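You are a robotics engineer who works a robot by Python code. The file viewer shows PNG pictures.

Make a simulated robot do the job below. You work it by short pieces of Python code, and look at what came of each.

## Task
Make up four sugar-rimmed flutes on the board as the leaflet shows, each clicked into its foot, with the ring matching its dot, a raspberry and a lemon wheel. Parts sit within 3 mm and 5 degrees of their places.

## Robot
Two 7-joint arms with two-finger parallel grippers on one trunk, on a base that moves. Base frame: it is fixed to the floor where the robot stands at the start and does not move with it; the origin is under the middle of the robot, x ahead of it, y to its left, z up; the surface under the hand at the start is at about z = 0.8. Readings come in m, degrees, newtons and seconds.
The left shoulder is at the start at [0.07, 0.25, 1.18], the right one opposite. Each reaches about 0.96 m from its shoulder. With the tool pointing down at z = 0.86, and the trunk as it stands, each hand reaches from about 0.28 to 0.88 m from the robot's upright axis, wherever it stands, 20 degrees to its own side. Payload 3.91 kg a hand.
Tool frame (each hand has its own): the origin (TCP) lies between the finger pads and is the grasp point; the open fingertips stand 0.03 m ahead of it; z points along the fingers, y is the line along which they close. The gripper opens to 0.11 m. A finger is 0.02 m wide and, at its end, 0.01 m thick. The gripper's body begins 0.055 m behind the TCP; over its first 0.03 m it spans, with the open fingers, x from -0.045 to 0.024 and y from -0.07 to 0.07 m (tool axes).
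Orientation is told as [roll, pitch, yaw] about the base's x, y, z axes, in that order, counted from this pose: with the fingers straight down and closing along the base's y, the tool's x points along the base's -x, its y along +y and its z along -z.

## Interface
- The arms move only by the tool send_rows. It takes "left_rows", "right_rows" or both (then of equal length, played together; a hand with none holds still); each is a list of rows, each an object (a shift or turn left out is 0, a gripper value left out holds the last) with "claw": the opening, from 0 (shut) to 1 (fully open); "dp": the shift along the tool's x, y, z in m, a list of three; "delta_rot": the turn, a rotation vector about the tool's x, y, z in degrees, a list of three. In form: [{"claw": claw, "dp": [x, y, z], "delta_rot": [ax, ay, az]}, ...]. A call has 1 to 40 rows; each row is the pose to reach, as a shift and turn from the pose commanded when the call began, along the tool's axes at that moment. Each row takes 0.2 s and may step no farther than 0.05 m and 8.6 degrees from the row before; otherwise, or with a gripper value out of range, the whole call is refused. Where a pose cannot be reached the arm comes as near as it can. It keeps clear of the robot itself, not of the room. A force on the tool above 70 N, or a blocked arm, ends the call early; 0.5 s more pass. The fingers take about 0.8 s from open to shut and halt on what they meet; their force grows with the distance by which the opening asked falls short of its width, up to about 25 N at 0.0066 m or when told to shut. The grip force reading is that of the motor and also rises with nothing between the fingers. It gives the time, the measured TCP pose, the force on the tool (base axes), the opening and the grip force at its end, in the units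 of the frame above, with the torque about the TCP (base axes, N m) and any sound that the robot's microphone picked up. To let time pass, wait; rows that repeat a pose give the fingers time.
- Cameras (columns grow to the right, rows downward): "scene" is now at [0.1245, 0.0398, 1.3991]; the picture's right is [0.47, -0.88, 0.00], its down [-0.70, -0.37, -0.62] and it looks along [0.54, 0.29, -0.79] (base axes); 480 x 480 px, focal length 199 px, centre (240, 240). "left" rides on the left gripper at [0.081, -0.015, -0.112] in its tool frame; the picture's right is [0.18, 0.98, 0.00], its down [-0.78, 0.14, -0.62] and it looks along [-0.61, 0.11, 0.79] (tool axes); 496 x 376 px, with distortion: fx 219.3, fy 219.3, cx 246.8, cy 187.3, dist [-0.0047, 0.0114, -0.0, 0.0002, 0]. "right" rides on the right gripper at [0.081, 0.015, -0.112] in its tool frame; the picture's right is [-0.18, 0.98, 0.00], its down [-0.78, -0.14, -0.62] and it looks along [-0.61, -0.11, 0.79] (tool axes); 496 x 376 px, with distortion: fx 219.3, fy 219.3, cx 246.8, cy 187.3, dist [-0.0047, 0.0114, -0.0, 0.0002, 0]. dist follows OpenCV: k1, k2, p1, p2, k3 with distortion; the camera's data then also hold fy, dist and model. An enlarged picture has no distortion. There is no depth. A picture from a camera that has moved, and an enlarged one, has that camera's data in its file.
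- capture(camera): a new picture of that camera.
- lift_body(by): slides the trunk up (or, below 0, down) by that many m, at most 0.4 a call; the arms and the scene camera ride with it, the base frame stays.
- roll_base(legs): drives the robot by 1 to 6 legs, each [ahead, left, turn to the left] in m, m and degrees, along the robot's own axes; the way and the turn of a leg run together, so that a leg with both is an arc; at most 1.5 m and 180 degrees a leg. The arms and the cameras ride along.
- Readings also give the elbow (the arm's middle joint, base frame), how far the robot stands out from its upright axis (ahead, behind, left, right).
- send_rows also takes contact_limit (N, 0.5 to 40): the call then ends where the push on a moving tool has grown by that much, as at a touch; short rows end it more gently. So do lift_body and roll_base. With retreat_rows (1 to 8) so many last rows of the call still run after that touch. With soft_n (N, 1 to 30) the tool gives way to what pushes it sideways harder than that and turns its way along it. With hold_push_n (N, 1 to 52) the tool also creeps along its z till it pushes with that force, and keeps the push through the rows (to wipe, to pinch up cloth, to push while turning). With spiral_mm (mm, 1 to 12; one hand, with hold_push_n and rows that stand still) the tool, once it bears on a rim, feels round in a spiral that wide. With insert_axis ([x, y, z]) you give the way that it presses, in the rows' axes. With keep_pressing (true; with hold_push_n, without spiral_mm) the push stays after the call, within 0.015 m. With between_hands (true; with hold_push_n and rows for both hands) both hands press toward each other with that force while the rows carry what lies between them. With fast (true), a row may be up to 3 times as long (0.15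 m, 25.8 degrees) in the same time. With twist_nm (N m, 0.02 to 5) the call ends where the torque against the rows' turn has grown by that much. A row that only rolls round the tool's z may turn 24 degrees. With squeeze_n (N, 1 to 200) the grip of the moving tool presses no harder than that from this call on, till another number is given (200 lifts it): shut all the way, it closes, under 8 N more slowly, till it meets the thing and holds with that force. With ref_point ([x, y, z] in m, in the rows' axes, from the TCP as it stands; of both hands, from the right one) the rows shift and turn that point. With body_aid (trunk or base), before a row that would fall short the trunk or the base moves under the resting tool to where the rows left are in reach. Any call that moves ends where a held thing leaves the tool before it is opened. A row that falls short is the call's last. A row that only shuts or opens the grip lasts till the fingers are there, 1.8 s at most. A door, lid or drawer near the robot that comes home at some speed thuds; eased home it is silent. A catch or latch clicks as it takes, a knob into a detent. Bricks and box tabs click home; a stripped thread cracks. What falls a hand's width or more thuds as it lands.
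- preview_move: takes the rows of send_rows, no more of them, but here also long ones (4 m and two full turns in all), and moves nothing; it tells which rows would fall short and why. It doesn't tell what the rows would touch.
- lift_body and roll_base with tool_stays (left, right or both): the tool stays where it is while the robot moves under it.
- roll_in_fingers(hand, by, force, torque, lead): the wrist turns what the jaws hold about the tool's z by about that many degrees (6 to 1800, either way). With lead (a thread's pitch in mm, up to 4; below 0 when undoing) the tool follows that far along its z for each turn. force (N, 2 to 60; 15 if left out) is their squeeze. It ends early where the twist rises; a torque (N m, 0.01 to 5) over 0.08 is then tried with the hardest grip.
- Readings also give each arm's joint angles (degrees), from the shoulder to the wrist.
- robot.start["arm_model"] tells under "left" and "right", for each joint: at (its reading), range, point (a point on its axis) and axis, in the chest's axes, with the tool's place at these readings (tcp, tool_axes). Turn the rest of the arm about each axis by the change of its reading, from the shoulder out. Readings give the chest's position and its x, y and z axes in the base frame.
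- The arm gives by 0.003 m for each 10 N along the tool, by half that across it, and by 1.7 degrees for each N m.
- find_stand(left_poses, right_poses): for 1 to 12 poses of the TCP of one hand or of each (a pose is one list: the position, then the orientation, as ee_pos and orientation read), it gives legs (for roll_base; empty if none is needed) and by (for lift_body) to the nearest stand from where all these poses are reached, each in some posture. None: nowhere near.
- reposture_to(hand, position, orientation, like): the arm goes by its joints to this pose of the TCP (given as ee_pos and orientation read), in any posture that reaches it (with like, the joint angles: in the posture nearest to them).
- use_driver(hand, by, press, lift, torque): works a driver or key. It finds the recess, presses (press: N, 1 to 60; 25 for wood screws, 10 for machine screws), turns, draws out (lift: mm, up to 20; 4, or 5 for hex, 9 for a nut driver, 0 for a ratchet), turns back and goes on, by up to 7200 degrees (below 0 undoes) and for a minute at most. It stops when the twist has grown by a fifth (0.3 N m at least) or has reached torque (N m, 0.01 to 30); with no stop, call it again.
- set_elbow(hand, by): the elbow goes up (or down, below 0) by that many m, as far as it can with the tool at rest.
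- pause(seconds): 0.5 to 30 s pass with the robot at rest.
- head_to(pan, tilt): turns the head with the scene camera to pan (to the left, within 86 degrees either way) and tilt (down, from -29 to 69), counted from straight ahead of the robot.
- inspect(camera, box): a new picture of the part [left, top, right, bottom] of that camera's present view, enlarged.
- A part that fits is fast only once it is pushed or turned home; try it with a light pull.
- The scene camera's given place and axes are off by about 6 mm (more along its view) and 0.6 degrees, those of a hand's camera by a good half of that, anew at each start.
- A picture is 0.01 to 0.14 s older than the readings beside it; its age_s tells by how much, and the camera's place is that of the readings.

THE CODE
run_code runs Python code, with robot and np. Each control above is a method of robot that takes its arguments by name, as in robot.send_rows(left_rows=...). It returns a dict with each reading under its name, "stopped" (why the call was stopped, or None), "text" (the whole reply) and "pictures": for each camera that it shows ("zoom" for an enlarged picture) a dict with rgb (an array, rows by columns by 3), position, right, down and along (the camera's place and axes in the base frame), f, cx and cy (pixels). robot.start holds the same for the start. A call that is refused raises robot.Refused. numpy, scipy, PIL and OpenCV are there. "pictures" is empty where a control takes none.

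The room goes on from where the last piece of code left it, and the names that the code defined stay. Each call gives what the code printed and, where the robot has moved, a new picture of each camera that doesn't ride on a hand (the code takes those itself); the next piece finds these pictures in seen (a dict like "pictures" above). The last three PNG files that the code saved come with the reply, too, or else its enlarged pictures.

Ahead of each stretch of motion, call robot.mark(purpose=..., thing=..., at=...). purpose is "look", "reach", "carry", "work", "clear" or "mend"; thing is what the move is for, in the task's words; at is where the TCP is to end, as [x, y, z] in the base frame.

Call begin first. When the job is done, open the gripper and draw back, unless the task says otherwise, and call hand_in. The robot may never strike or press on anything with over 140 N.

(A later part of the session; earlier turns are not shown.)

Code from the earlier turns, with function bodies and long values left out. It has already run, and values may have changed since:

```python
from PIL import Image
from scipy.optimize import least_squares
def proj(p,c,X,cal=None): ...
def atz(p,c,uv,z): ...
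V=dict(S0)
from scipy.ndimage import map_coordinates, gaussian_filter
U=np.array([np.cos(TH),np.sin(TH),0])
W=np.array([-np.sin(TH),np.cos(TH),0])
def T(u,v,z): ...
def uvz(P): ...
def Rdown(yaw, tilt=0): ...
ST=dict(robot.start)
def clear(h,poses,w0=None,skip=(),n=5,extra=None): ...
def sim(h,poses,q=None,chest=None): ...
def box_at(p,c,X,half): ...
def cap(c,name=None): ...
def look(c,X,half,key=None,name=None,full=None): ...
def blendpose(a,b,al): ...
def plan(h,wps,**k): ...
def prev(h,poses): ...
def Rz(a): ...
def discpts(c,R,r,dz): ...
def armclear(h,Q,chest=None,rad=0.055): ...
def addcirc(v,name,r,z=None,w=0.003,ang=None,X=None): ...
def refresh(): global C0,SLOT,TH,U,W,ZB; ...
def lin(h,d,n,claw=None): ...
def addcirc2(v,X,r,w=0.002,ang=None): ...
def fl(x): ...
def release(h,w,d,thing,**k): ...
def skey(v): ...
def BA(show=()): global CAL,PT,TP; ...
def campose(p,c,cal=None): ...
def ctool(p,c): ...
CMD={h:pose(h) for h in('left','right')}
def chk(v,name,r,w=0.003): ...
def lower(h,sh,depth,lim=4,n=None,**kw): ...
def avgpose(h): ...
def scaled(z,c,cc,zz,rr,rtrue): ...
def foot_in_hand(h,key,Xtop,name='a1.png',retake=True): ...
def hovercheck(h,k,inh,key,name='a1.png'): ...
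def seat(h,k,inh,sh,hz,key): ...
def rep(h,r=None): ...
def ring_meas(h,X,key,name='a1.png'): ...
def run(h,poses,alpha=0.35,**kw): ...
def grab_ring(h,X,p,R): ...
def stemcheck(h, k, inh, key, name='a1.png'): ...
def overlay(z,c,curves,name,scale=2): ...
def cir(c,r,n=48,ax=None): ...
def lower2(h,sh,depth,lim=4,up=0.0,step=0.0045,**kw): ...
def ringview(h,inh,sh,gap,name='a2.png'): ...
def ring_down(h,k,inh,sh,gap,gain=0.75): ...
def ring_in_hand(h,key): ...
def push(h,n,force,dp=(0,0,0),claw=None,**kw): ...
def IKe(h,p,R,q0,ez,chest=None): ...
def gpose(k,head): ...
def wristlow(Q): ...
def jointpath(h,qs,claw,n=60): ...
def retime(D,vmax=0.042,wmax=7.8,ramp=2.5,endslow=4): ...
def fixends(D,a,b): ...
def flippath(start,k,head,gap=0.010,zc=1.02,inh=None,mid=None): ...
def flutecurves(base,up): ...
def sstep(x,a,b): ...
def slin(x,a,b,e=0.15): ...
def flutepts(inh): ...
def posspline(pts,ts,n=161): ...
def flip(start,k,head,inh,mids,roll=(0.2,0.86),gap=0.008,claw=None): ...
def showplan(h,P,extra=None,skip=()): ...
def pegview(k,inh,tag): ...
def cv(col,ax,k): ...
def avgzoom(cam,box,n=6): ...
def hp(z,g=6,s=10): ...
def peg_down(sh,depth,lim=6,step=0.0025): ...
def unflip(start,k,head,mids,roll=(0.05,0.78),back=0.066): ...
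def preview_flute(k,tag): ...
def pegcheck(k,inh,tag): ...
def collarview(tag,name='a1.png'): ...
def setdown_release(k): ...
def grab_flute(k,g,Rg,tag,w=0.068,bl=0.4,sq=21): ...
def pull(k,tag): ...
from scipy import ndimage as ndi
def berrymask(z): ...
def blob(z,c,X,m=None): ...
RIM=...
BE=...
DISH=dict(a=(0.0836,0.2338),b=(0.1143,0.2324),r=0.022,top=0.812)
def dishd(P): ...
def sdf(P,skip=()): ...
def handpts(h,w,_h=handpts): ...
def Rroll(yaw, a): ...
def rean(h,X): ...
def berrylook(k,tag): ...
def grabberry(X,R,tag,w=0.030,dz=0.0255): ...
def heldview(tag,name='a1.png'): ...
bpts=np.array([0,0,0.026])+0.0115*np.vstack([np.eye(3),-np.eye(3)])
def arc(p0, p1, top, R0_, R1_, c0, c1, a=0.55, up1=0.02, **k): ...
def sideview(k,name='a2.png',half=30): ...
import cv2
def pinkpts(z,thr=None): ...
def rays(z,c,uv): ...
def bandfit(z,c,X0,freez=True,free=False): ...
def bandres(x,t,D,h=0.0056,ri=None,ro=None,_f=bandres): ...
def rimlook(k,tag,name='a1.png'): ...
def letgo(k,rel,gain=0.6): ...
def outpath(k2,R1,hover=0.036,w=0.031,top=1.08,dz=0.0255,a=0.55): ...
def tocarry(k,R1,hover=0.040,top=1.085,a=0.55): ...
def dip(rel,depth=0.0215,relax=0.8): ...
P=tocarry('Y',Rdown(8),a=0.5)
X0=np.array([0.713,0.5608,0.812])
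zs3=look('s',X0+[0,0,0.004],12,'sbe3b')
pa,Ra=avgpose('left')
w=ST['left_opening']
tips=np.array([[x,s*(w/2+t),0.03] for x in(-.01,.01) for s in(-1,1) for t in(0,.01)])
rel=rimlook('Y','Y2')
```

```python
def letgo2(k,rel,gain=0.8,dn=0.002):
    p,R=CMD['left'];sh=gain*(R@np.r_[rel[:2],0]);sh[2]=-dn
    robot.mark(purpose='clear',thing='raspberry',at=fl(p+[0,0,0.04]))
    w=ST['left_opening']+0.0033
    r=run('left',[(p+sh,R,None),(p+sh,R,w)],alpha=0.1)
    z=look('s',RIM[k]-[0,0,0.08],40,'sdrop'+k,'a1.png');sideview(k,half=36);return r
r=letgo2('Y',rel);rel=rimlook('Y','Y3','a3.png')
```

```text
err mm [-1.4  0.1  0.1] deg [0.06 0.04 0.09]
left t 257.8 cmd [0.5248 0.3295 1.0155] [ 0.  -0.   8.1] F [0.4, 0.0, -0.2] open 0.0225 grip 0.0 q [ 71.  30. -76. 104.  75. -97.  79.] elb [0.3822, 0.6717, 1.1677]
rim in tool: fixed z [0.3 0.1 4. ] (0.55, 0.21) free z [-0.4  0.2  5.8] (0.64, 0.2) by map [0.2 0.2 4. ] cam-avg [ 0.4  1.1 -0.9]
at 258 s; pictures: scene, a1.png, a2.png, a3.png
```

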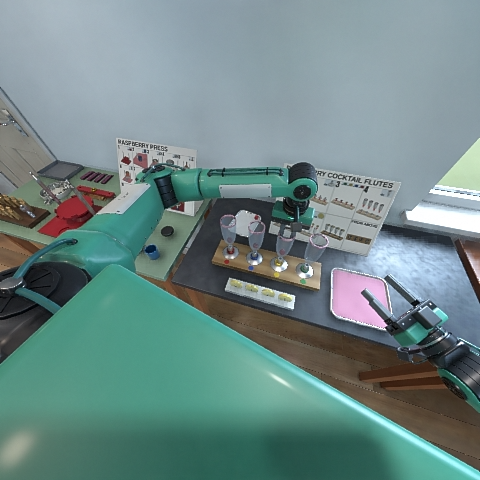

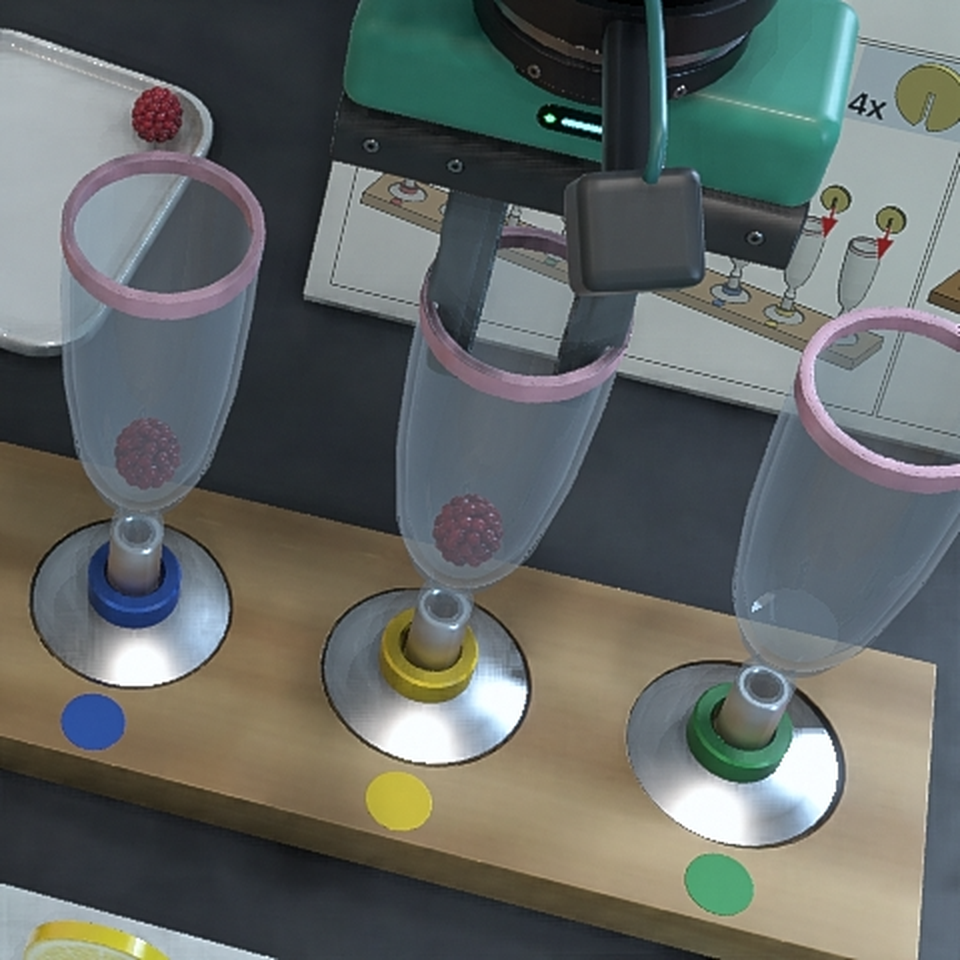

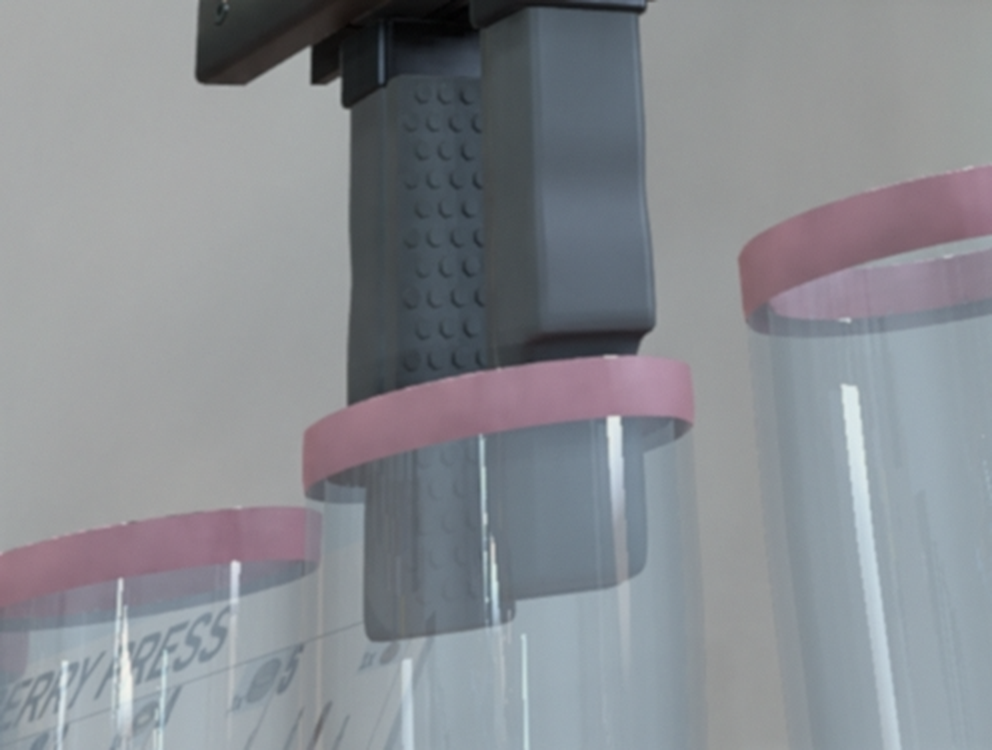

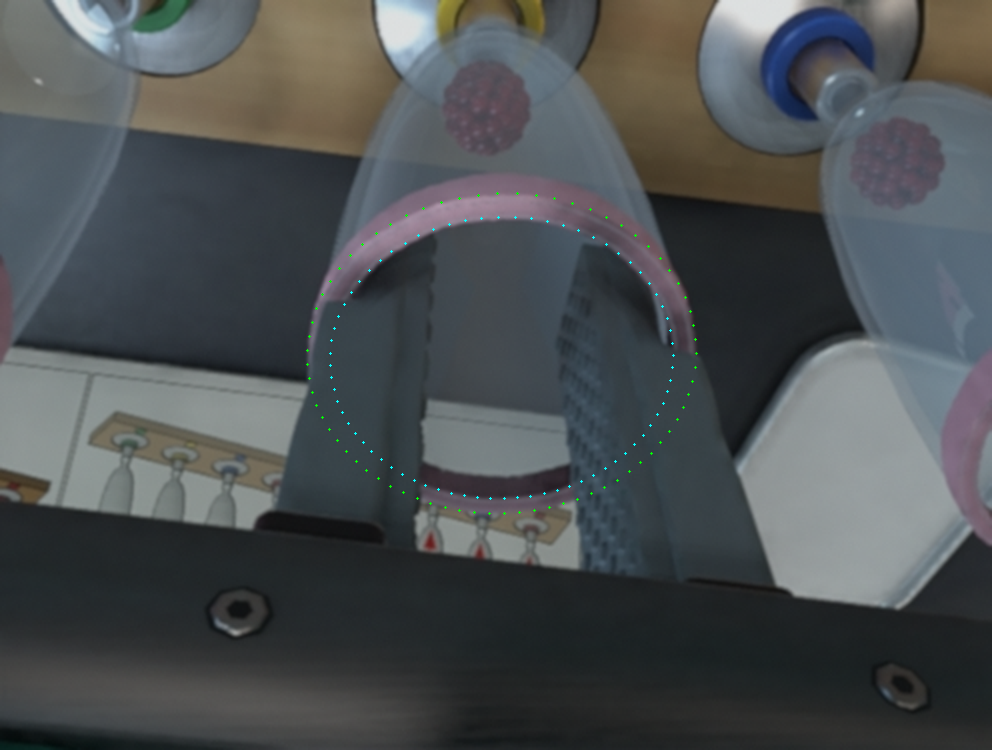

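```python
X4=np.array([0.7244,0.5192,0.812])
def edgepts(z):
    im=gaussian_filter(np.asarray(z['rgb']).astype(float),(0.6,0.6,0));g=im.mean(2)
    s2=cv2.resize(g,None,fx=2,fy=2,interpolation=cv2.INTER_CUBIC)
    return s2
import itertools
views={'sbe4b':'s','lbe4a':'l','lbe4b':'l','lbe4c':'l','lDish':'l'}
res={}
for tag,c in views.items():
    z=V[tag];b=blob(z,c,X4);Xb=atz(z,c,b[0],0.812);sh=X4-Xb
    im=gaussian_filter(np.asarray(z['rgb']).astype(float).mean(2),0.6)
    out={}
    for zr in(0.808,0.812):
        L=[]
        for ang in range(-120,31,15):
            u=np.array([np.cos(np.radians(ang)),np.sin(np.radians(ang)),0]);s=np.linspace(0.016,0.034,181)
            Xs=np.r_[Xb[:2],zr]+np.outer(s,u);uv=proj(z,c,Xs)-.5
            v=map_coordinates(im,[uv[:,1],uv[:,0]],order=1);gr=gaussian_filter(np.gradient(v),2)
            L.append(s[gr.argmin()]*1000)
        out[zr]=np.array(L)
    res[tag]=out;print(tag,Xb.round(4))
for zr in(0.808,0.812):
    print(zr,list(range(-120,31,15)))
    for tag in views:print(tag,res[tag][zr].round(1))
```

```text
sbe4b [0.7254 0.5192 0.812 ]
lbe4a [0.7235 0.5196 0.812 ]
lbe4b [0.724  0.5187 0.812 ]
lbe4c [0.7241 0.5189 0.812 ]
lDish [0.7253 0.5207 0.812 ]
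0.808 [-120, -105, -90, -75, -60, -45, -30, -15, 0, 15, 30]
sbe4b [30.2 25.8 23.8 22.5 22.2 21.9 21.7 21.6 21.8 23.  25.1]
lbe4a [26.9 24.  22.8 22.1 21.9 21.6 21.5 21.4 21.6 22.5 25. ]
lbe4b [27.2 24.3 23.1 22.5 22.1 21.8 21.7 21.5 21.7 22.6 25. ]
lbe4c [26.8 23.9 22.6 22.1 21.7 21.5 21.5 21.3 21.6 22.6 25.2]
lDish [27.4 24.5 23.3 22.7 22.5 22.2 22.1 21.9 22.  23.1 25.4]
0.812 [-120, -105, -90, -75, -60, -45, -30, -15, 0, 15, 30]
sbe4b [23.2 26.6 23.9 22.2 21.  19.7 18.8 18.3 18.3 19.  20.9]
lbe4a [25.1 22.4 20.8 19.6 18.6 17.9 17.7 17.6 17.8 18.8 20.9]
lbe4b [26.1 23.3 21.8 20.8 20.  19.5 19.3 19.  19.1 20.1 22.3]
lbe4c [25.4 22.7 21.1 20.1 19.2 18.6 18.4 18.2 18.4 19.4 21.6]
lDish [25.7 22.9 21.3 20.2 19.4 18.7 18.5 18.5 18.6 19.9 21.9]
at 258 s; pictures: none, as the robot has not moved
```

```python
DISH['top']=0.809;BE['be4']=np.array([0.7243,0.5190,0.812])
for yaw in(2,12,22):
  for a in(8,10,12):
    R=Rroll(yaw,a);p=BE['be4']-0.027*R[:,2]
    print(yaw,a,clear('left',[(p,R,0.029)],skip=('be4',),n=4))
R4=Rroll(12,10.5)
P0,P1,pre=outpath('be4',R4,dz=0.027,w=0.030,a=0.5)
Q=showplan('left',P1);print(np.array([uvz(q[0]) for q in P0+P1]).round(3))
Q2,E=sim('left',[(BE['be4']-0.027*R4[:,2],R4,None)]*2,q=Q[-1]);print(armclear('left',Q2,rad=0.045))
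z=look('s',T(0.2,0.02,0.93),60,'sleaf');overlay(z,'s',[(np.array([T(0.164+0.5*s,0.024,0.803+0.866*s) for s in np.linspace(0,0.302,30)]),'red')],'a1.png')
```

```text
2 8 [(('tip', 'dish'), 2, 0), (('tip', 'table'), 6, 0), (('body', 'leaf'), 10, 0), (('fing', 'dish'), 24, 0)]
2 10 [(('tip', 'dish'), 3, 0), (('tip', 'table'), 5, 0), (('body', 'leaf'), 13, 0), (('fing', 'dish'), 23, 0)]
2 12 [(('tip', 'dish'), 3, 0), (('tip', 'table'), 4, 0), (('body', 'leaf'), 16, 0), (('fing', 'dish'), 22, 0)]
12 8 [(('tip', 'dish'), 2, 0), (('tip', 'table'), 6, 0), (('body', 'leaf'), 16, 0), (('fing', 'dish'), 26, 0)]
12 10 [(('tip', 'dish'), 3, 0), (('tip', 'table'), 5, 0), (('body', 'leaf'), 19, 0), (('fing', 'dish'), 25, 0)]
12 12 [(('tip', 'dish'), 3, 0), (('tip', 'table'), 4, 0), (('body', 'leaf'), 22, 0), (('fing', 'dish'), 24, 0)]
22 8 [(('tip', 'dish'), 2, 0), (('tip', 'table'), 6, 0), (('body', 'leaf'), 12, 0), (('fing', 'dish'), 29, 0)]
22 10 [(('tip', 'dish'), 3, 0), (('tip', 'table'), 5, 0), (('body', 'leaf'), 16, 0), (('fing', 'dish'), 28, 0)]
22 12 [(('tip', 'dish'), 3, 0), (('tip', 'table'), 4, 0), (('body', 'leaf'), 19, 0), (('fing', 'dish'), 28, 0)]
12 rows [(('body', 'leaf'), 19, 8), (('tip', 'be4'), 23, 11), (('tip', 'FY'), 29, 0), (('tip', 'dish'), 34, 11), (('tip', 'table'), 41, 11), (('tip', 'leaf'), 45, 7)]
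[[  75.   31.  -74.  103.   79. -101.   77.]
 [  75.   36.  -71.   76.   80.  -93.   48.]
 [  65.   30.  -71.   52.   79.  -76.   31.]] [ 65.  30. -71.  51.  79. -75.  30.] elbow [0.37 0.66 1.13] 0.0 (np.float64(0.067), 'FR', 11) every row is in reach
[[ 0.001 -0.051  1.018]
 [ 0.001 -0.051  1.023]
 [ 0.001 -0.051  1.03 ]
 [ 0.001 -0.051  1.04 ]
 [ 0.001 -0.051  1.053]
 [ 0.009 -0.045  1.068]
 [ 0.039 -0.026  1.083]
 [ 0.074 -0.002  1.086]
 [ 0.11   0.021  1.081]
 [ 0.144  0.044  1.07 ]
 [ 0.175  0.065  1.05 ]
 [ 0.2    0.082  1.02 ]
 [ 0.217  0.093  0.982]
 [ 0.227  0.099  0.941]
 [ 0.231  0.102  0.907]
 [ 0.232  0.103  0.885]
 [ 0.232  0.103  0.875]]
(np.float64(0.045), 'FR', 1)
at 258 s; pictures: scene, a1.png
```

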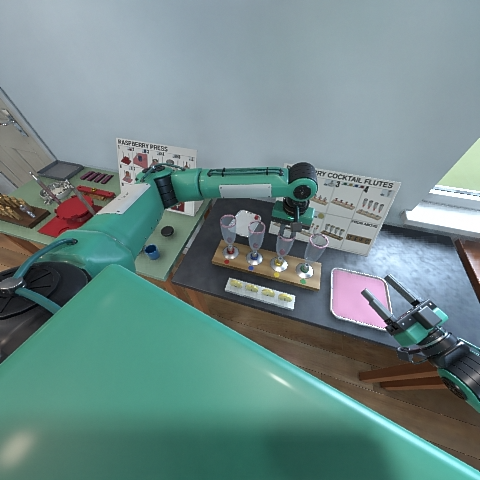

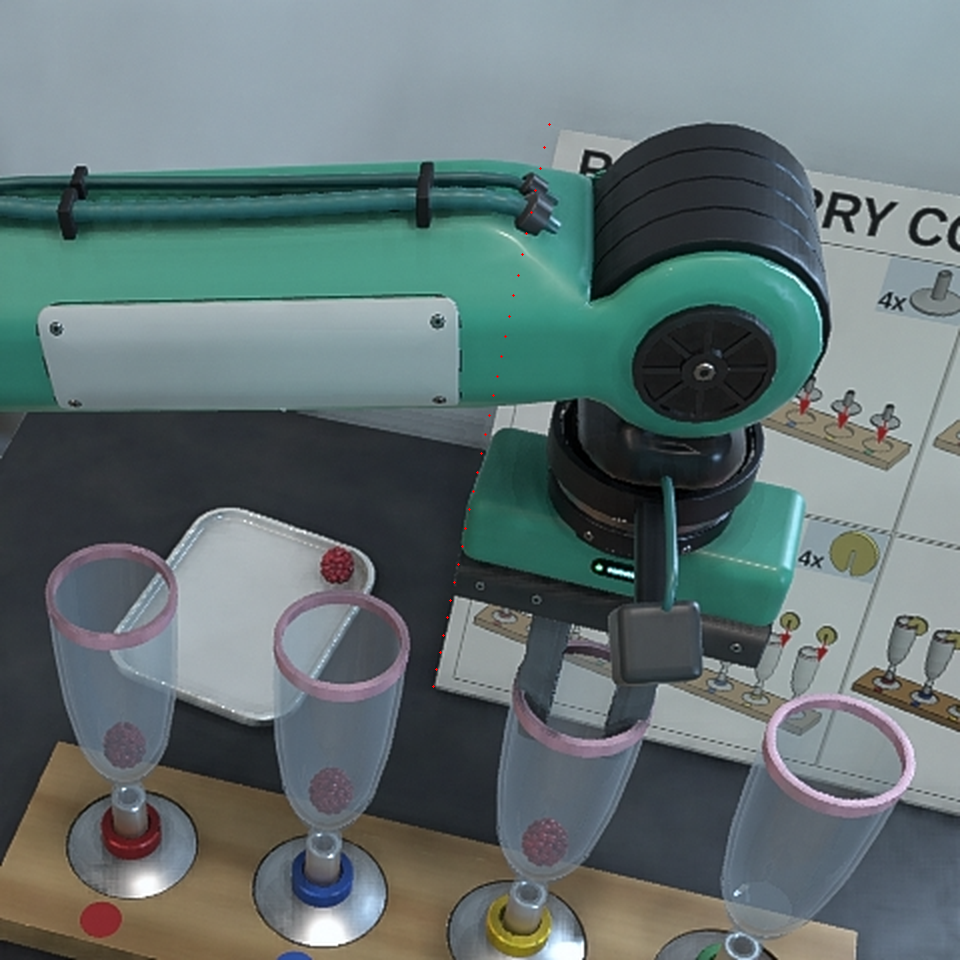

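```python
n=len(P1)
def bulge(P,amt,lo=0.84,hi=1.085):
    return [(p+W*amt*np.sin(np.pi*np.clip((p[2]-lo)/(hi-lo),0,1))*float(sstep(uvz(p)[0],0.08,0.16)),R,c) for p,R,c in P]
P1b=bulge(P1,0.014)
Q=showplan('left',P1b)
robot.mark(purpose='reach',thing='fourth raspberry',at=fl(BE['be4']-0.027*R4[:,2]))
r=run('left',P0+P1b)
KB='be4';X=berrylook('be4','be4d')
z=look('s',T(0.22,0.06,0.92),40,'sleaf2','a2.png')
```

```text
12 rows [(('tip', 'be4'), 26, 11), (('body', 'leaf'), 26, 11), (('tip', 'FY'), 29, 0), (('tip', 'dish'), 34, 11), (('tip', 'table'), 41, 11), (('fing', 'be4'), 52, 11)]
[[  75.   31.  -74.  103.   79. -101.   77.]
 [  75.   37.  -71.   76.   80.  -93.   48.]
 [  65.   31.  -71.   53.   79.  -76.   30.]] [ 65.  30. -71.  51.  79. -75.  29.] elbow [0.37 0.67 1.13] 0.0 (np.float64(0.07), 'FR', 11) every row is in reach
err mm [1.6 0.6 1.1] deg [ 0.    0.03 -0.32]
left t 261.8 cmd [0.7227 0.5299 0.8749] [-10.5   0.   11.9] F [-0.1, -0.2, -0.2] open 0.0294 grip 0.0 q [ 64.  31. -69.  53.  77. -76.  30.] elb [0.3652, 0.6734, 1.1256]
berry by camera [0.7251 0.5196 0.812 ] re-anchored [0.7246 0.5189 0.8129] map [0.7243 0.519  0.812 ] size [0.0202 0.0205 0.0212] in tool [0.0015 0.0003 0.0638]
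at 262 s; pictures: scene, a1.png, a2.png
```

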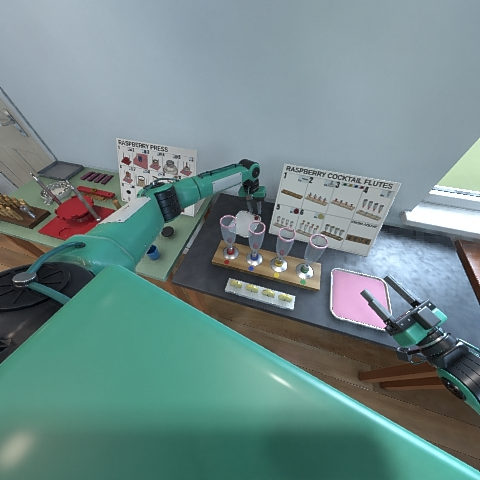

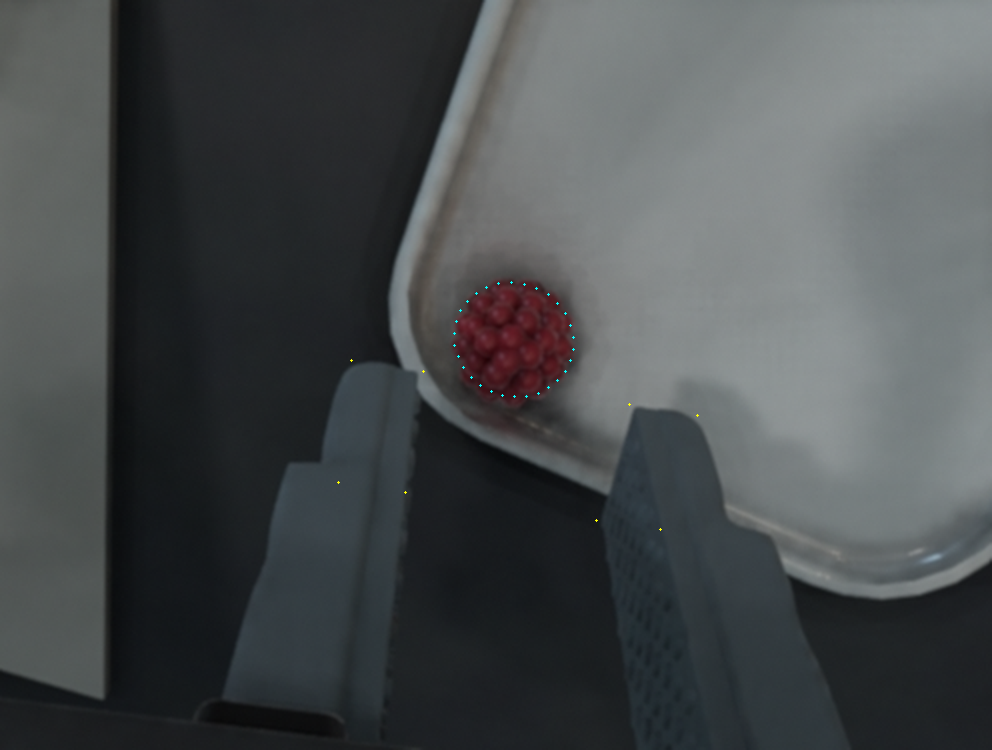

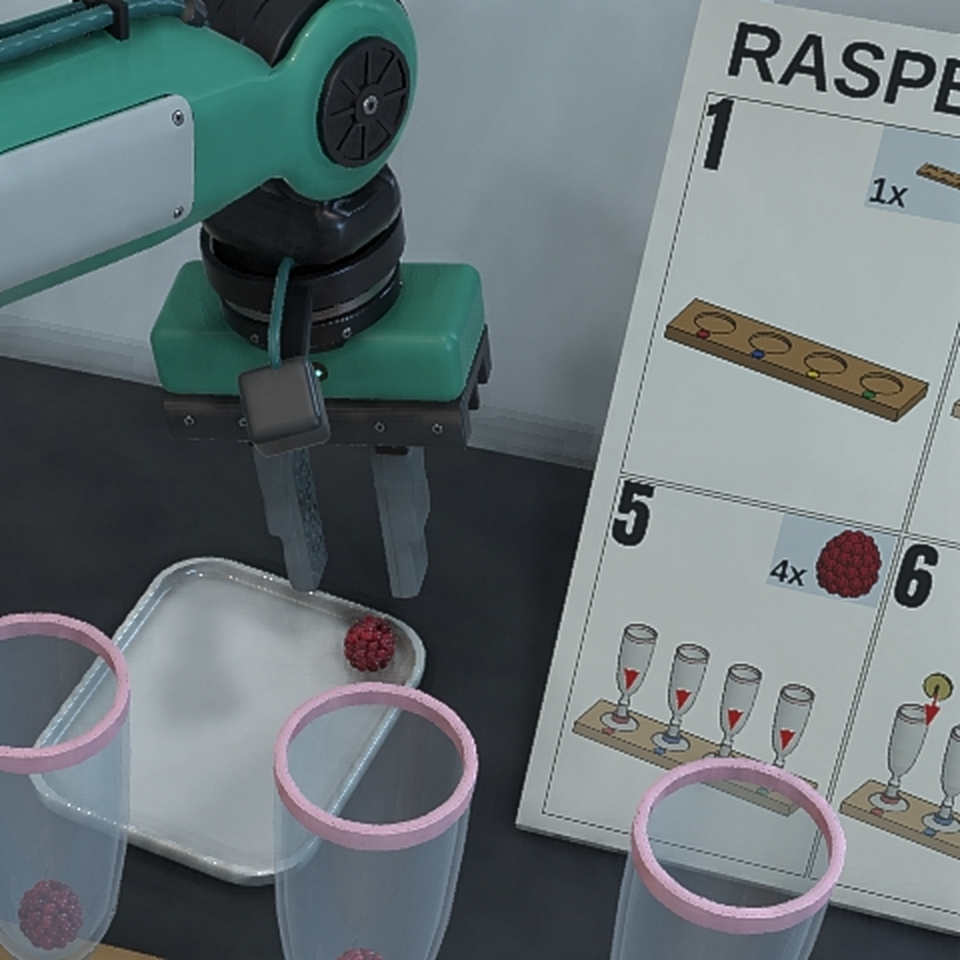

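```python
X=np.array([0.7243,0.5189,0.812]);g=X-0.0268*R4[:,2]
p,R=CMD['left']
P=[(p+(g-p)*t,R4,0.028) for t in np.linspace(0,1,9)[1:]]
r=run('left',P+[(g,R4,0.0)],squeeze_n=1.5,contact_limit=2.5)
heldview('be4e');pa,Ra=avgpose('left');print('berry in tool by map',Ra.T@(X-pa))
zs3=look('s',X+[0,0,0.004],12,'sbe4e');w=ST['left_opening']
tips=np.array([[x,s*(w/2+t),0.03] for x in(-.01,.01) for s in(-1,1) for t in(0,.01)])
overlay(zs3,'s',[(pa+tips@Ra.T,'yellow'),(cir(X,0.0102,30),'cyan')],'a2.png')
```

```text
err mm [-0.1 -0.3  1.3] deg [-0.    0.01  0.11]
left t 264.7 cmd [0.7232 0.5236 0.8388] [-10.5   0.   12. ] F [0.1, -0.1, 0.9] open 0.0189 grip 3.2 q [ 63.  28. -72.  49.  78. -72.  29.] elb [0.368, 0.6571, 1.1146]
berry in tool by map [-0.0002  0.0005  0.028 ]
at 265 s; pictures: scene, a1.png, a2.png
```

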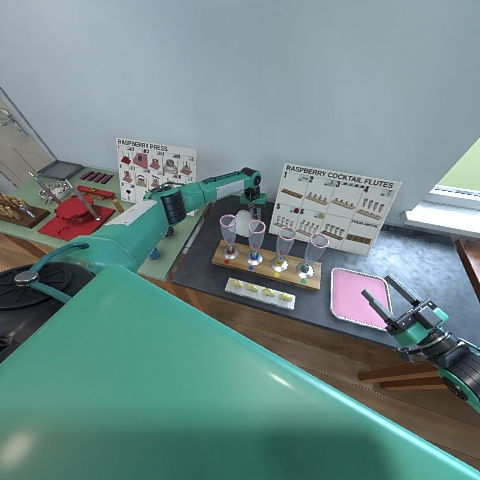

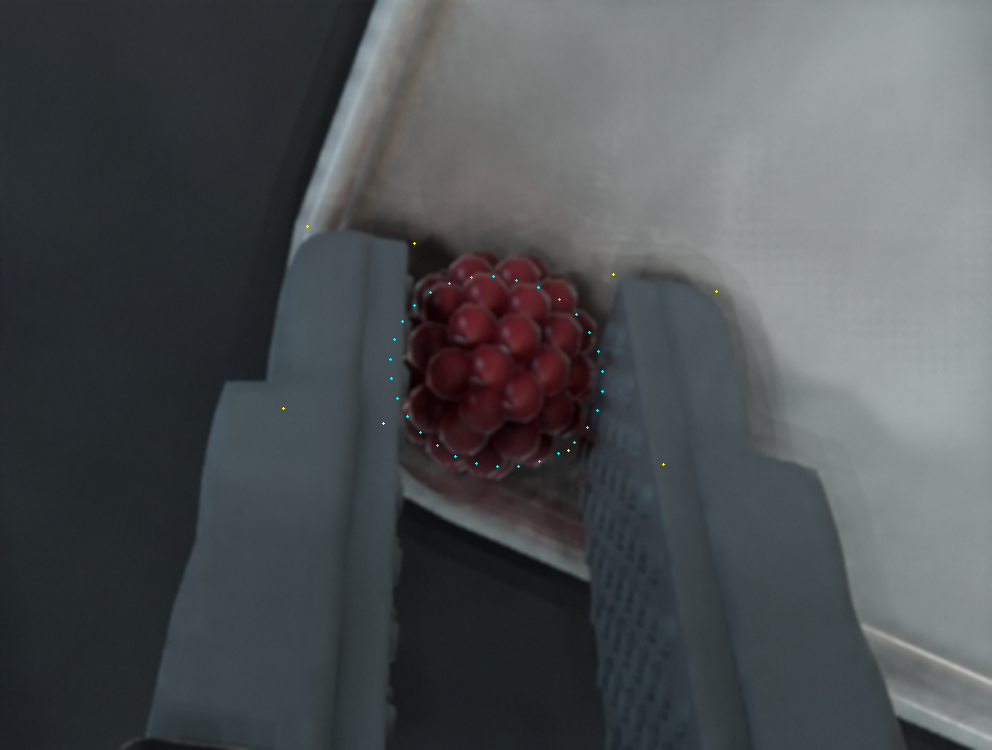

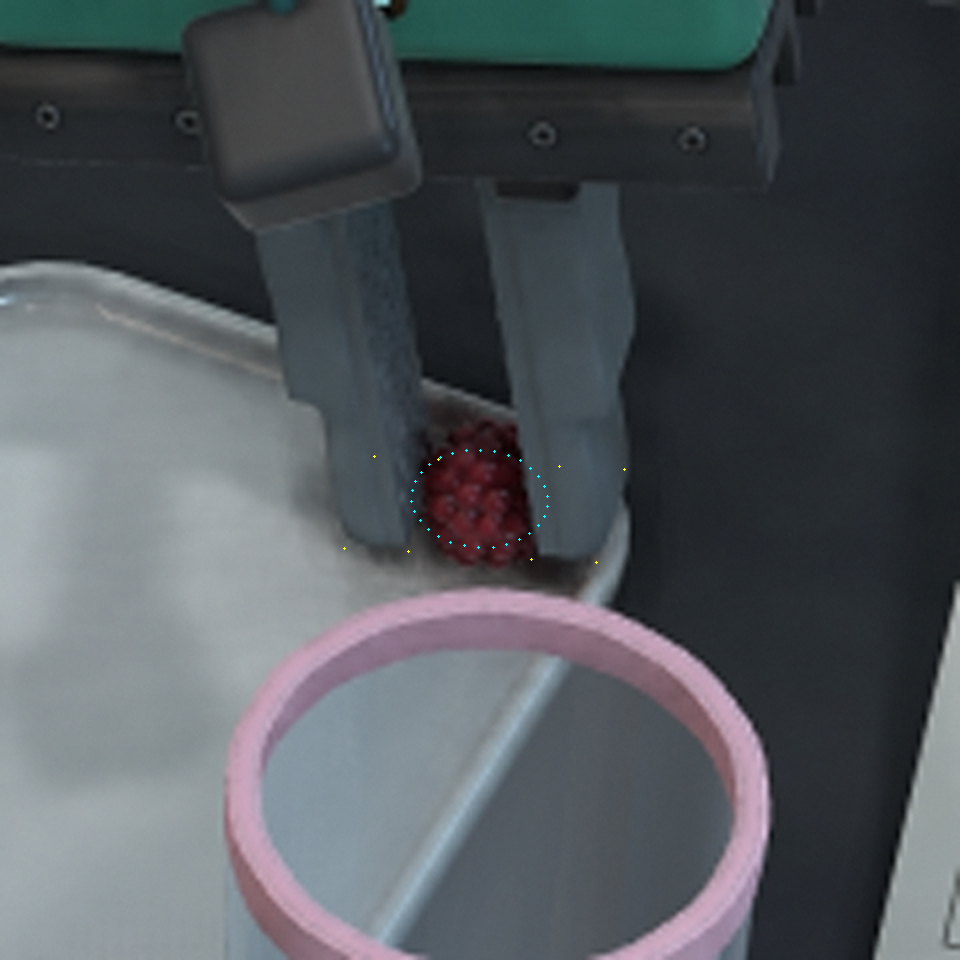

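```python
BE.pop('be4')
RG=Rdown(0)
P=tocarry('G',RG,a=0.45,hover=0.042)
def bulge2(P,amt,du):
    out=[]
    for i,(p,R,c) in enumerate(P):
        s=i/(len(P)-1);b=np.sin(np.pi*np.clip(s/0.8,0,1))**2
        out.append((p+W*amt*b-U*du*b,R,c))
    return out
for amt,du in((0,0),(0.018,0.012)):
    Pb=bulge2(P,amt,du);Q=showplan('left',Pb,bpts,skip=('table','dish'))
print(np.array([uvz(q[0]) for q in Pb]).round(3), max(np.linalg.norm(Pb[i+1][0]-Pb[i][0]) for i in range(len(Pb)-1)))
```

```text
17 rows [(('held', 'FG'), 6, 16), (('body', 'leaf'), 13, 3), (('tip', 'FG'), 14, 16), (('tip', 'leaf'), 40, 4), (('fing', 'FG'), 41, 16), (('tip', 'FY'), 44, 12)]
[[  63.   28.  -72.   48.   79.  -72.   28.]
 [  72.   34.  -71.   69.   80.  -87.   42.]
 [  79.   26.  -74.   89.   79. -100.   61.]
 [  76.   17.  -77.   93.   77. -100.   74.]] [ 76.  17. -77.  93.  77. -99.  74.] elbow [0.42 0.58 1.19] 0.0 (np.float64(0.049), 'FR', 0) every row is in reach
17 rows [(('held', 'FG'), 6, 16), (('tip', 'FG'), 14, 16), (('body', 'leaf'), 20, 0), (('fing', 'FG'), 41, 16), (('tip', 'FY'), 44, 12), (('held', 'FY'), 48, 11)]
[[  63.   28.  -72.   48.   79.  -72.   28.]
 [  72.   37.  -71.   72.   80.  -87.   42.]
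 [  78.   27.  -74.   90.   80. -100.   62.]
 [  76.   17.  -77.   93.   77. -100.   74.]] [  76.   17.  -77.   93.   77. -100.   74.] elbow [0.42 0.58 1.19] 0.0 (np.float64(0.049), 'FR', 0) every row is in reach
[[ 0.232  0.103  0.843]
 [ 0.231  0.103  0.855]
 [ 0.228  0.104  0.885]
 [ 0.219  0.103  0.926]
 [ 0.208  0.098  0.967]
 [ 0.192  0.087  1.004]
 [ 0.172  0.068  1.036]
 [ 0.148  0.042  1.058]
 [ 0.122  0.01   1.072]
 [ 0.096 -0.024  1.079]
 [ 0.07  -0.06   1.083]
 [ 0.045 -0.093  1.082]
 [ 0.025 -0.119  1.077]
 [ 0.01  -0.137  1.069]
 [ 0.002 -0.146  1.06 ]
 [-0.001 -0.149  1.056]
 [-0.001 -0.149  1.054]] 0.043929154922423386
at 265 s; pictures: scene
```

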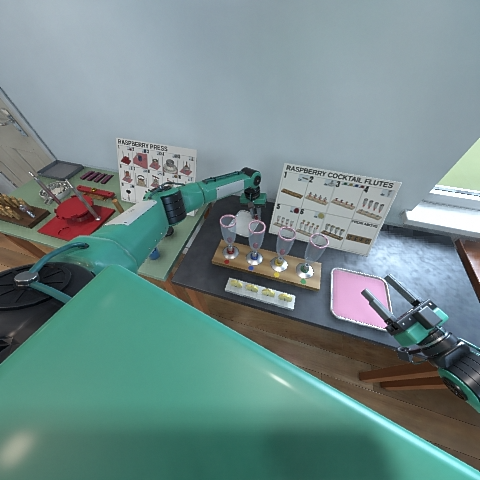

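```python
robot.mark(purpose='carry',thing='raspberry into the green flute',at=fl(RIM['G']+[0,0,0.005]))
r=run('left',Pb,alpha=0.2)
rel=rimlook('G','G1');z=sideview('G',half=46);print(rel,CMD['left'][0]-avgpose('left')[0])
```

```text
err mm [-1.1 -1.  -0.8] deg [-0.09 -0.38 -0.06]
left t 268.7 cmd [0.5407 0.2321 1.0533] [-0.  -0.1 -0. ] F [-0.1, -0.7, 0.5] open 0.0187 grip 3.0 q [  76.   17.  -76.   94.   76. -100.   75.] elb [0.4215, 0.5799, 1.1877]
rim in tool: fixed z [-2.4  1.5 41.3] (0.48, 0.24) free z [  57.    -0.7 -114.8] (1.0, 0.0) by map [-0.8  1.  41.2] cam-avg [ 0.4 -0.2 -0.9]
[ 0.0273  0.0004 -0.0367] [0.0009 0.0008 0.0006]
at 269 s; pictures: scene, a1.png, a2.png
```

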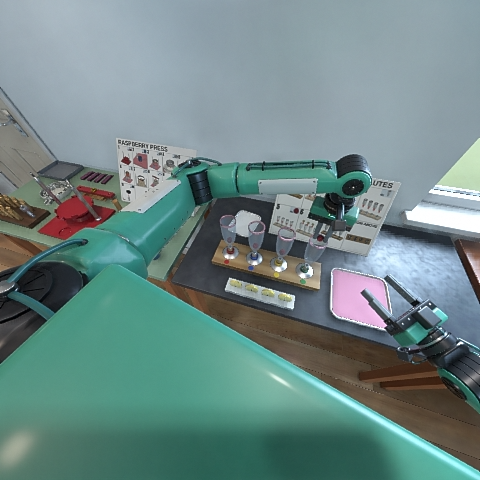

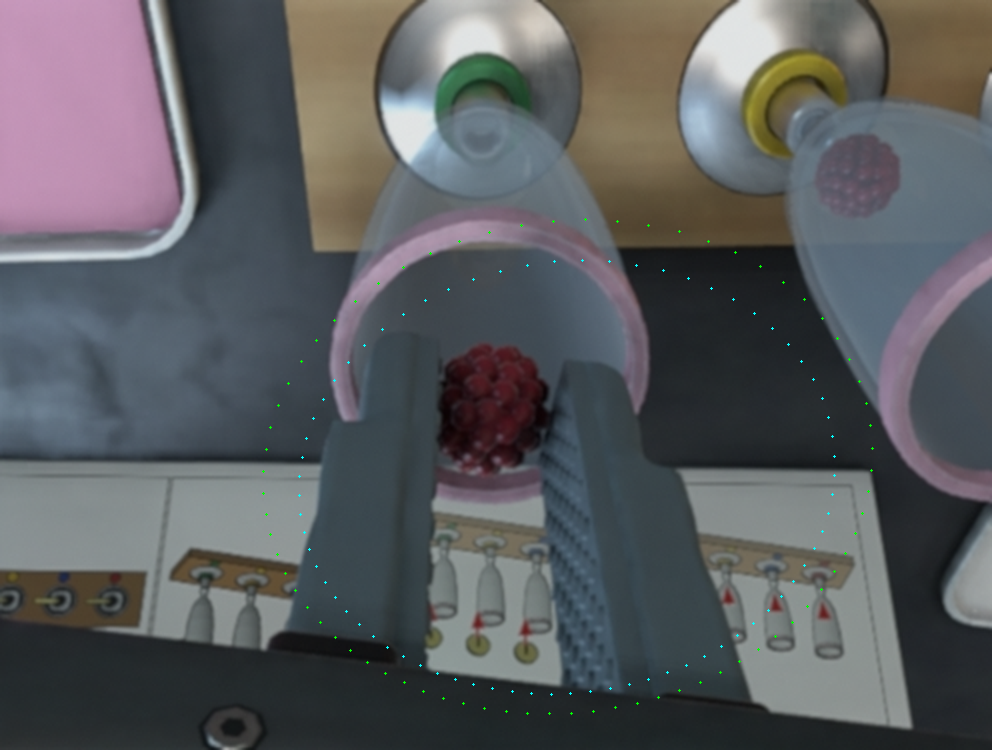

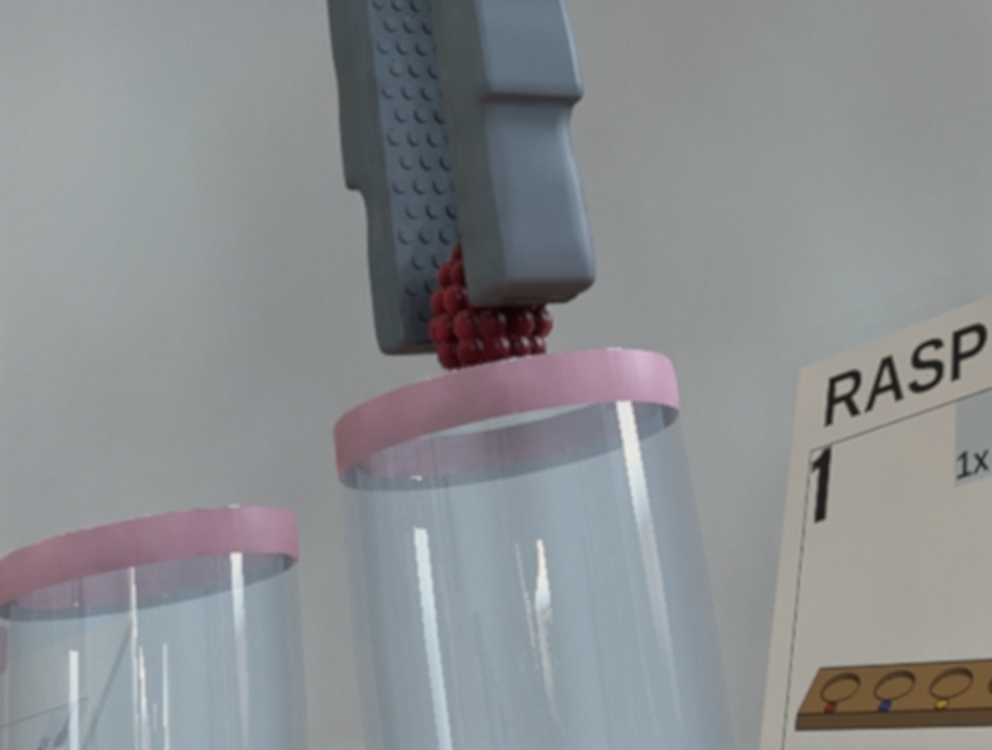

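```python
def pinkpts(z,c=None,X0=None):
    im=gaussian_filter(np.asarray(z['rgb']).astype(float),(0.7,0.7,0))
    s=(im[...,0]-im[...,1])+0.5*(im[...,2]-im[...,1]);dark=(im[...,0]>1.6*im[...,1])
    roi=np.zeros(s.shape,'uint8');cv2.fillConvexPoly(roi,cv2.convexHull(np.vstack([proj(z,c,cir(X0+[0,0,d],0.034,40)) for d in(0.002,-0.008)]).astype('int32')),1);roi=roi>0
    s=np.where(roi,s,0)
    s2=cv2.resize(s,None,fx=2,fy=2,interpolation=cv2.INTER_CUBIC)
    hi=np.percentile(s[(s>22)&~dark],50);lo=np.median(s[(s<14)&roi]);t=0.5*(hi+lo)
    m=(s2>t).astype('uint8');bad=cv2.dilate(cv2.resize(dark.astype('uint8'),None,fx=2,fy=2),np.ones((9,9),'uint8'))
    cs,_=cv2.findContours(m,cv2.RETR_LIST,cv2.CHAIN_APPROX_NONE)
    Pp=np.vstack([q[:,0,:] for q in cs if len(q)>80]);Pp=Pp[bad[Pp[:,1],Pp[:,0]]==0]
    Pp=Pp[(Pp.min(1)>2)&(Pp[:,0]<m.shape[1]-3)&(Pp[:,1]<m.shape[0]-3)]
    return (Pp[::3]+0.5)/2
def bandfit(z,c,X0,freez=True):
    uv=pinkpts(z,c,X0);t,D=rays(z,c,uv);k=abs(bandres(X0,t,D))<0.006;D=D[k];best=None
    f=(lambda y:bandres(y,t,D)) if freez else (lambda y:bandres(np.r_[y[:2],X0[2]],t,D))
    for dx in(-.002,0,.002):
      for dy in(-.002,0,.002):
        x=X0+[dx,dy,0]
        for fs in(0.0008,0.0002):
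            s=least_squares(f,x,loss='cauchy',f_scale=fs,x_scale=1e-3,bounds=(X0-0.007,X0+0.007));x=s.x
        if best is None or s.cost<best.cost:best=s
    x=best.x if freez else np.r_[best.x[:2],X0[2]]
    e=bandres(x,t,D);g=abs(e)<0.0005
    return x,round(float(g.mean()),2),round(float(e[g].std()*1000),2)
rel=rimlook('G','G1');print(rel)
```

```text
rim in tool: fixed z [-1.5  0.4 41.3] (0.82, 0.2) free z [-1.7  0.4 42.1] (0.85, 0.22) by map [-0.8  1.  41.2] cam-avg [ 0.4 -0.2 -0.9]
[-0.0016  0.0004  0.0417]
at 269 s; pictures: a1.png
```

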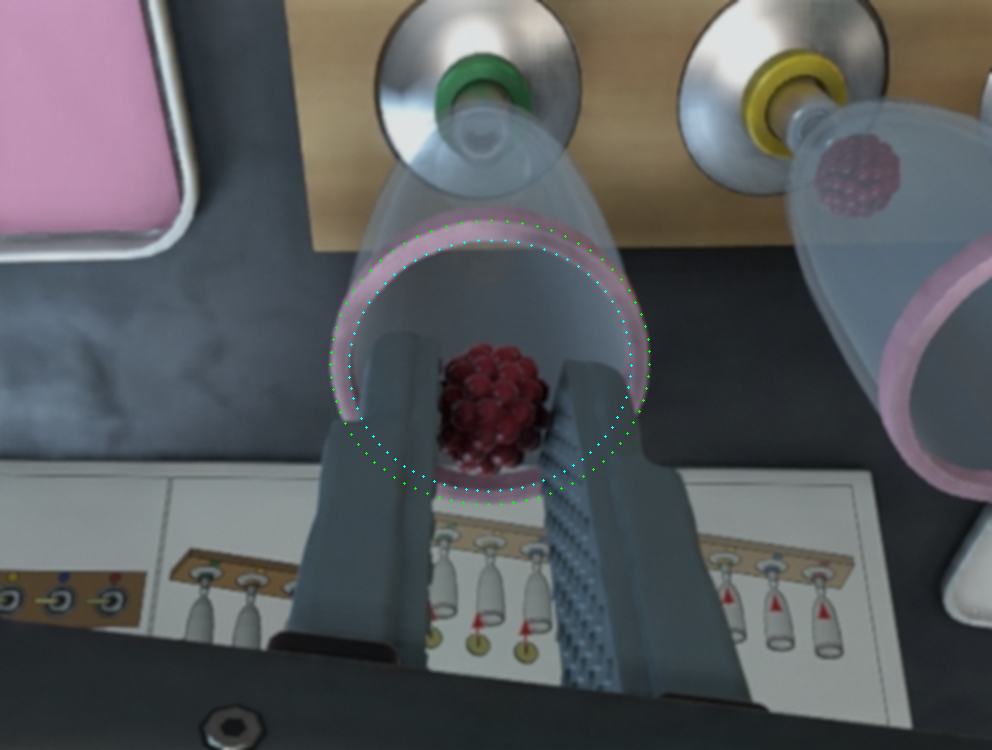

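```python
r=dip(rel,depth=0.0250,relax=0.55)
rel=rimlook('G','G2');z=sideview('G',half=46);print(rel)
```

```text
shift [ 0.0011 -0.      0.    ]
err mm [-1.5 -0.8  0.9] deg [-0.11 -0.16 -0.13]
left t 270.9 cmd [0.5415 0.2319 1.0168] [-0.  -0.1 -0. ] F [-0.3, 0.0, -1.1] open 0.0187 grip 2.8 q [ 73.  17. -78.  93.  74. -97.  74.] elb [0.4153, 0.5805, 1.1673]
rim in tool: fixed z [-0.9  1.   6. ] (0.66, 0.25) free z [-1.2  1.   6.9] (0.71, 0.23) by map [-0.5  1.1  6. ] cam-avg [ 0.2  0.7 -1.2]
[-0.0011  0.001   0.0065]
at 271 s; pictures: scene, a1.png, a2.png
```

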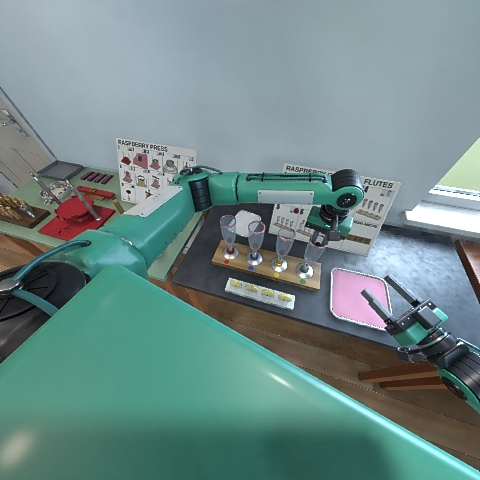

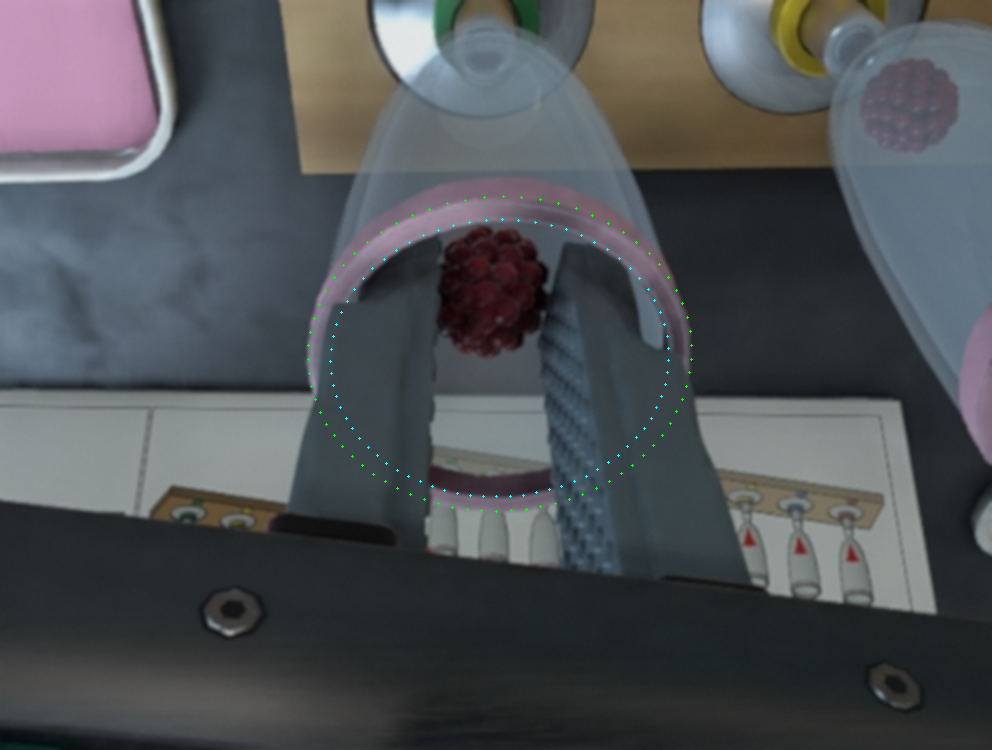

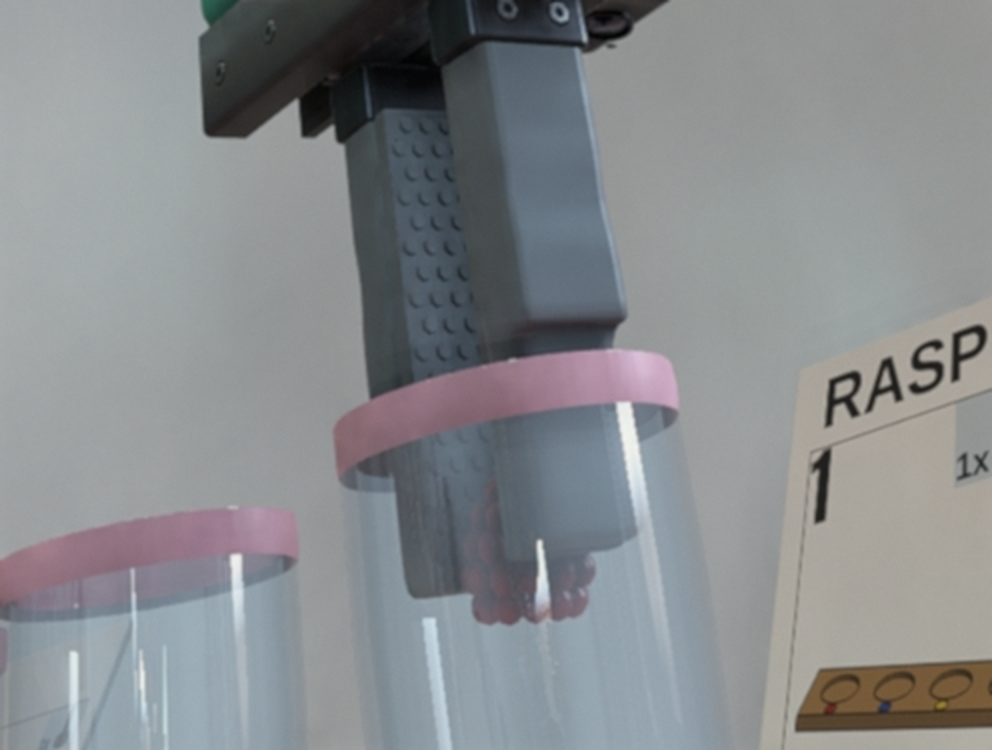

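```python
r=letgo2('G',rel)
ps=cap('s')
for i,v in enumerate((0.084,0.024,-0.036,-0.096)):
    V['sw%d'%i]=avgzoom('scene',box_at(ps,'s',T(-0.133,v,0.828),13),4)
im=np.vstack([np.hstack([V['sw0']['rgb'],V['sw1']['rgb']]),np.hstack([V['sw2']['rgb'],V['sw3']['rgb']])])
Image.fromarray(im.astype('uint8')).save('a3.png')
```

```text
err mm [-0.6 -0.8  0.4] deg [-0.02 -0.11 -0.12]
left t 271.6 cmd [0.5423 0.2326 1.0149] [-0.  -0.1 -0.1] F [0.0, -0.4, -0.5] open 0.0217 grip 0.0 q [ 73.  17. -78.  93.  73. -97.  74.] elb [0.4157, 0.5797, 1.168]
at 272 s; pictures: scene, a1.png, a2.png, a3.png
```

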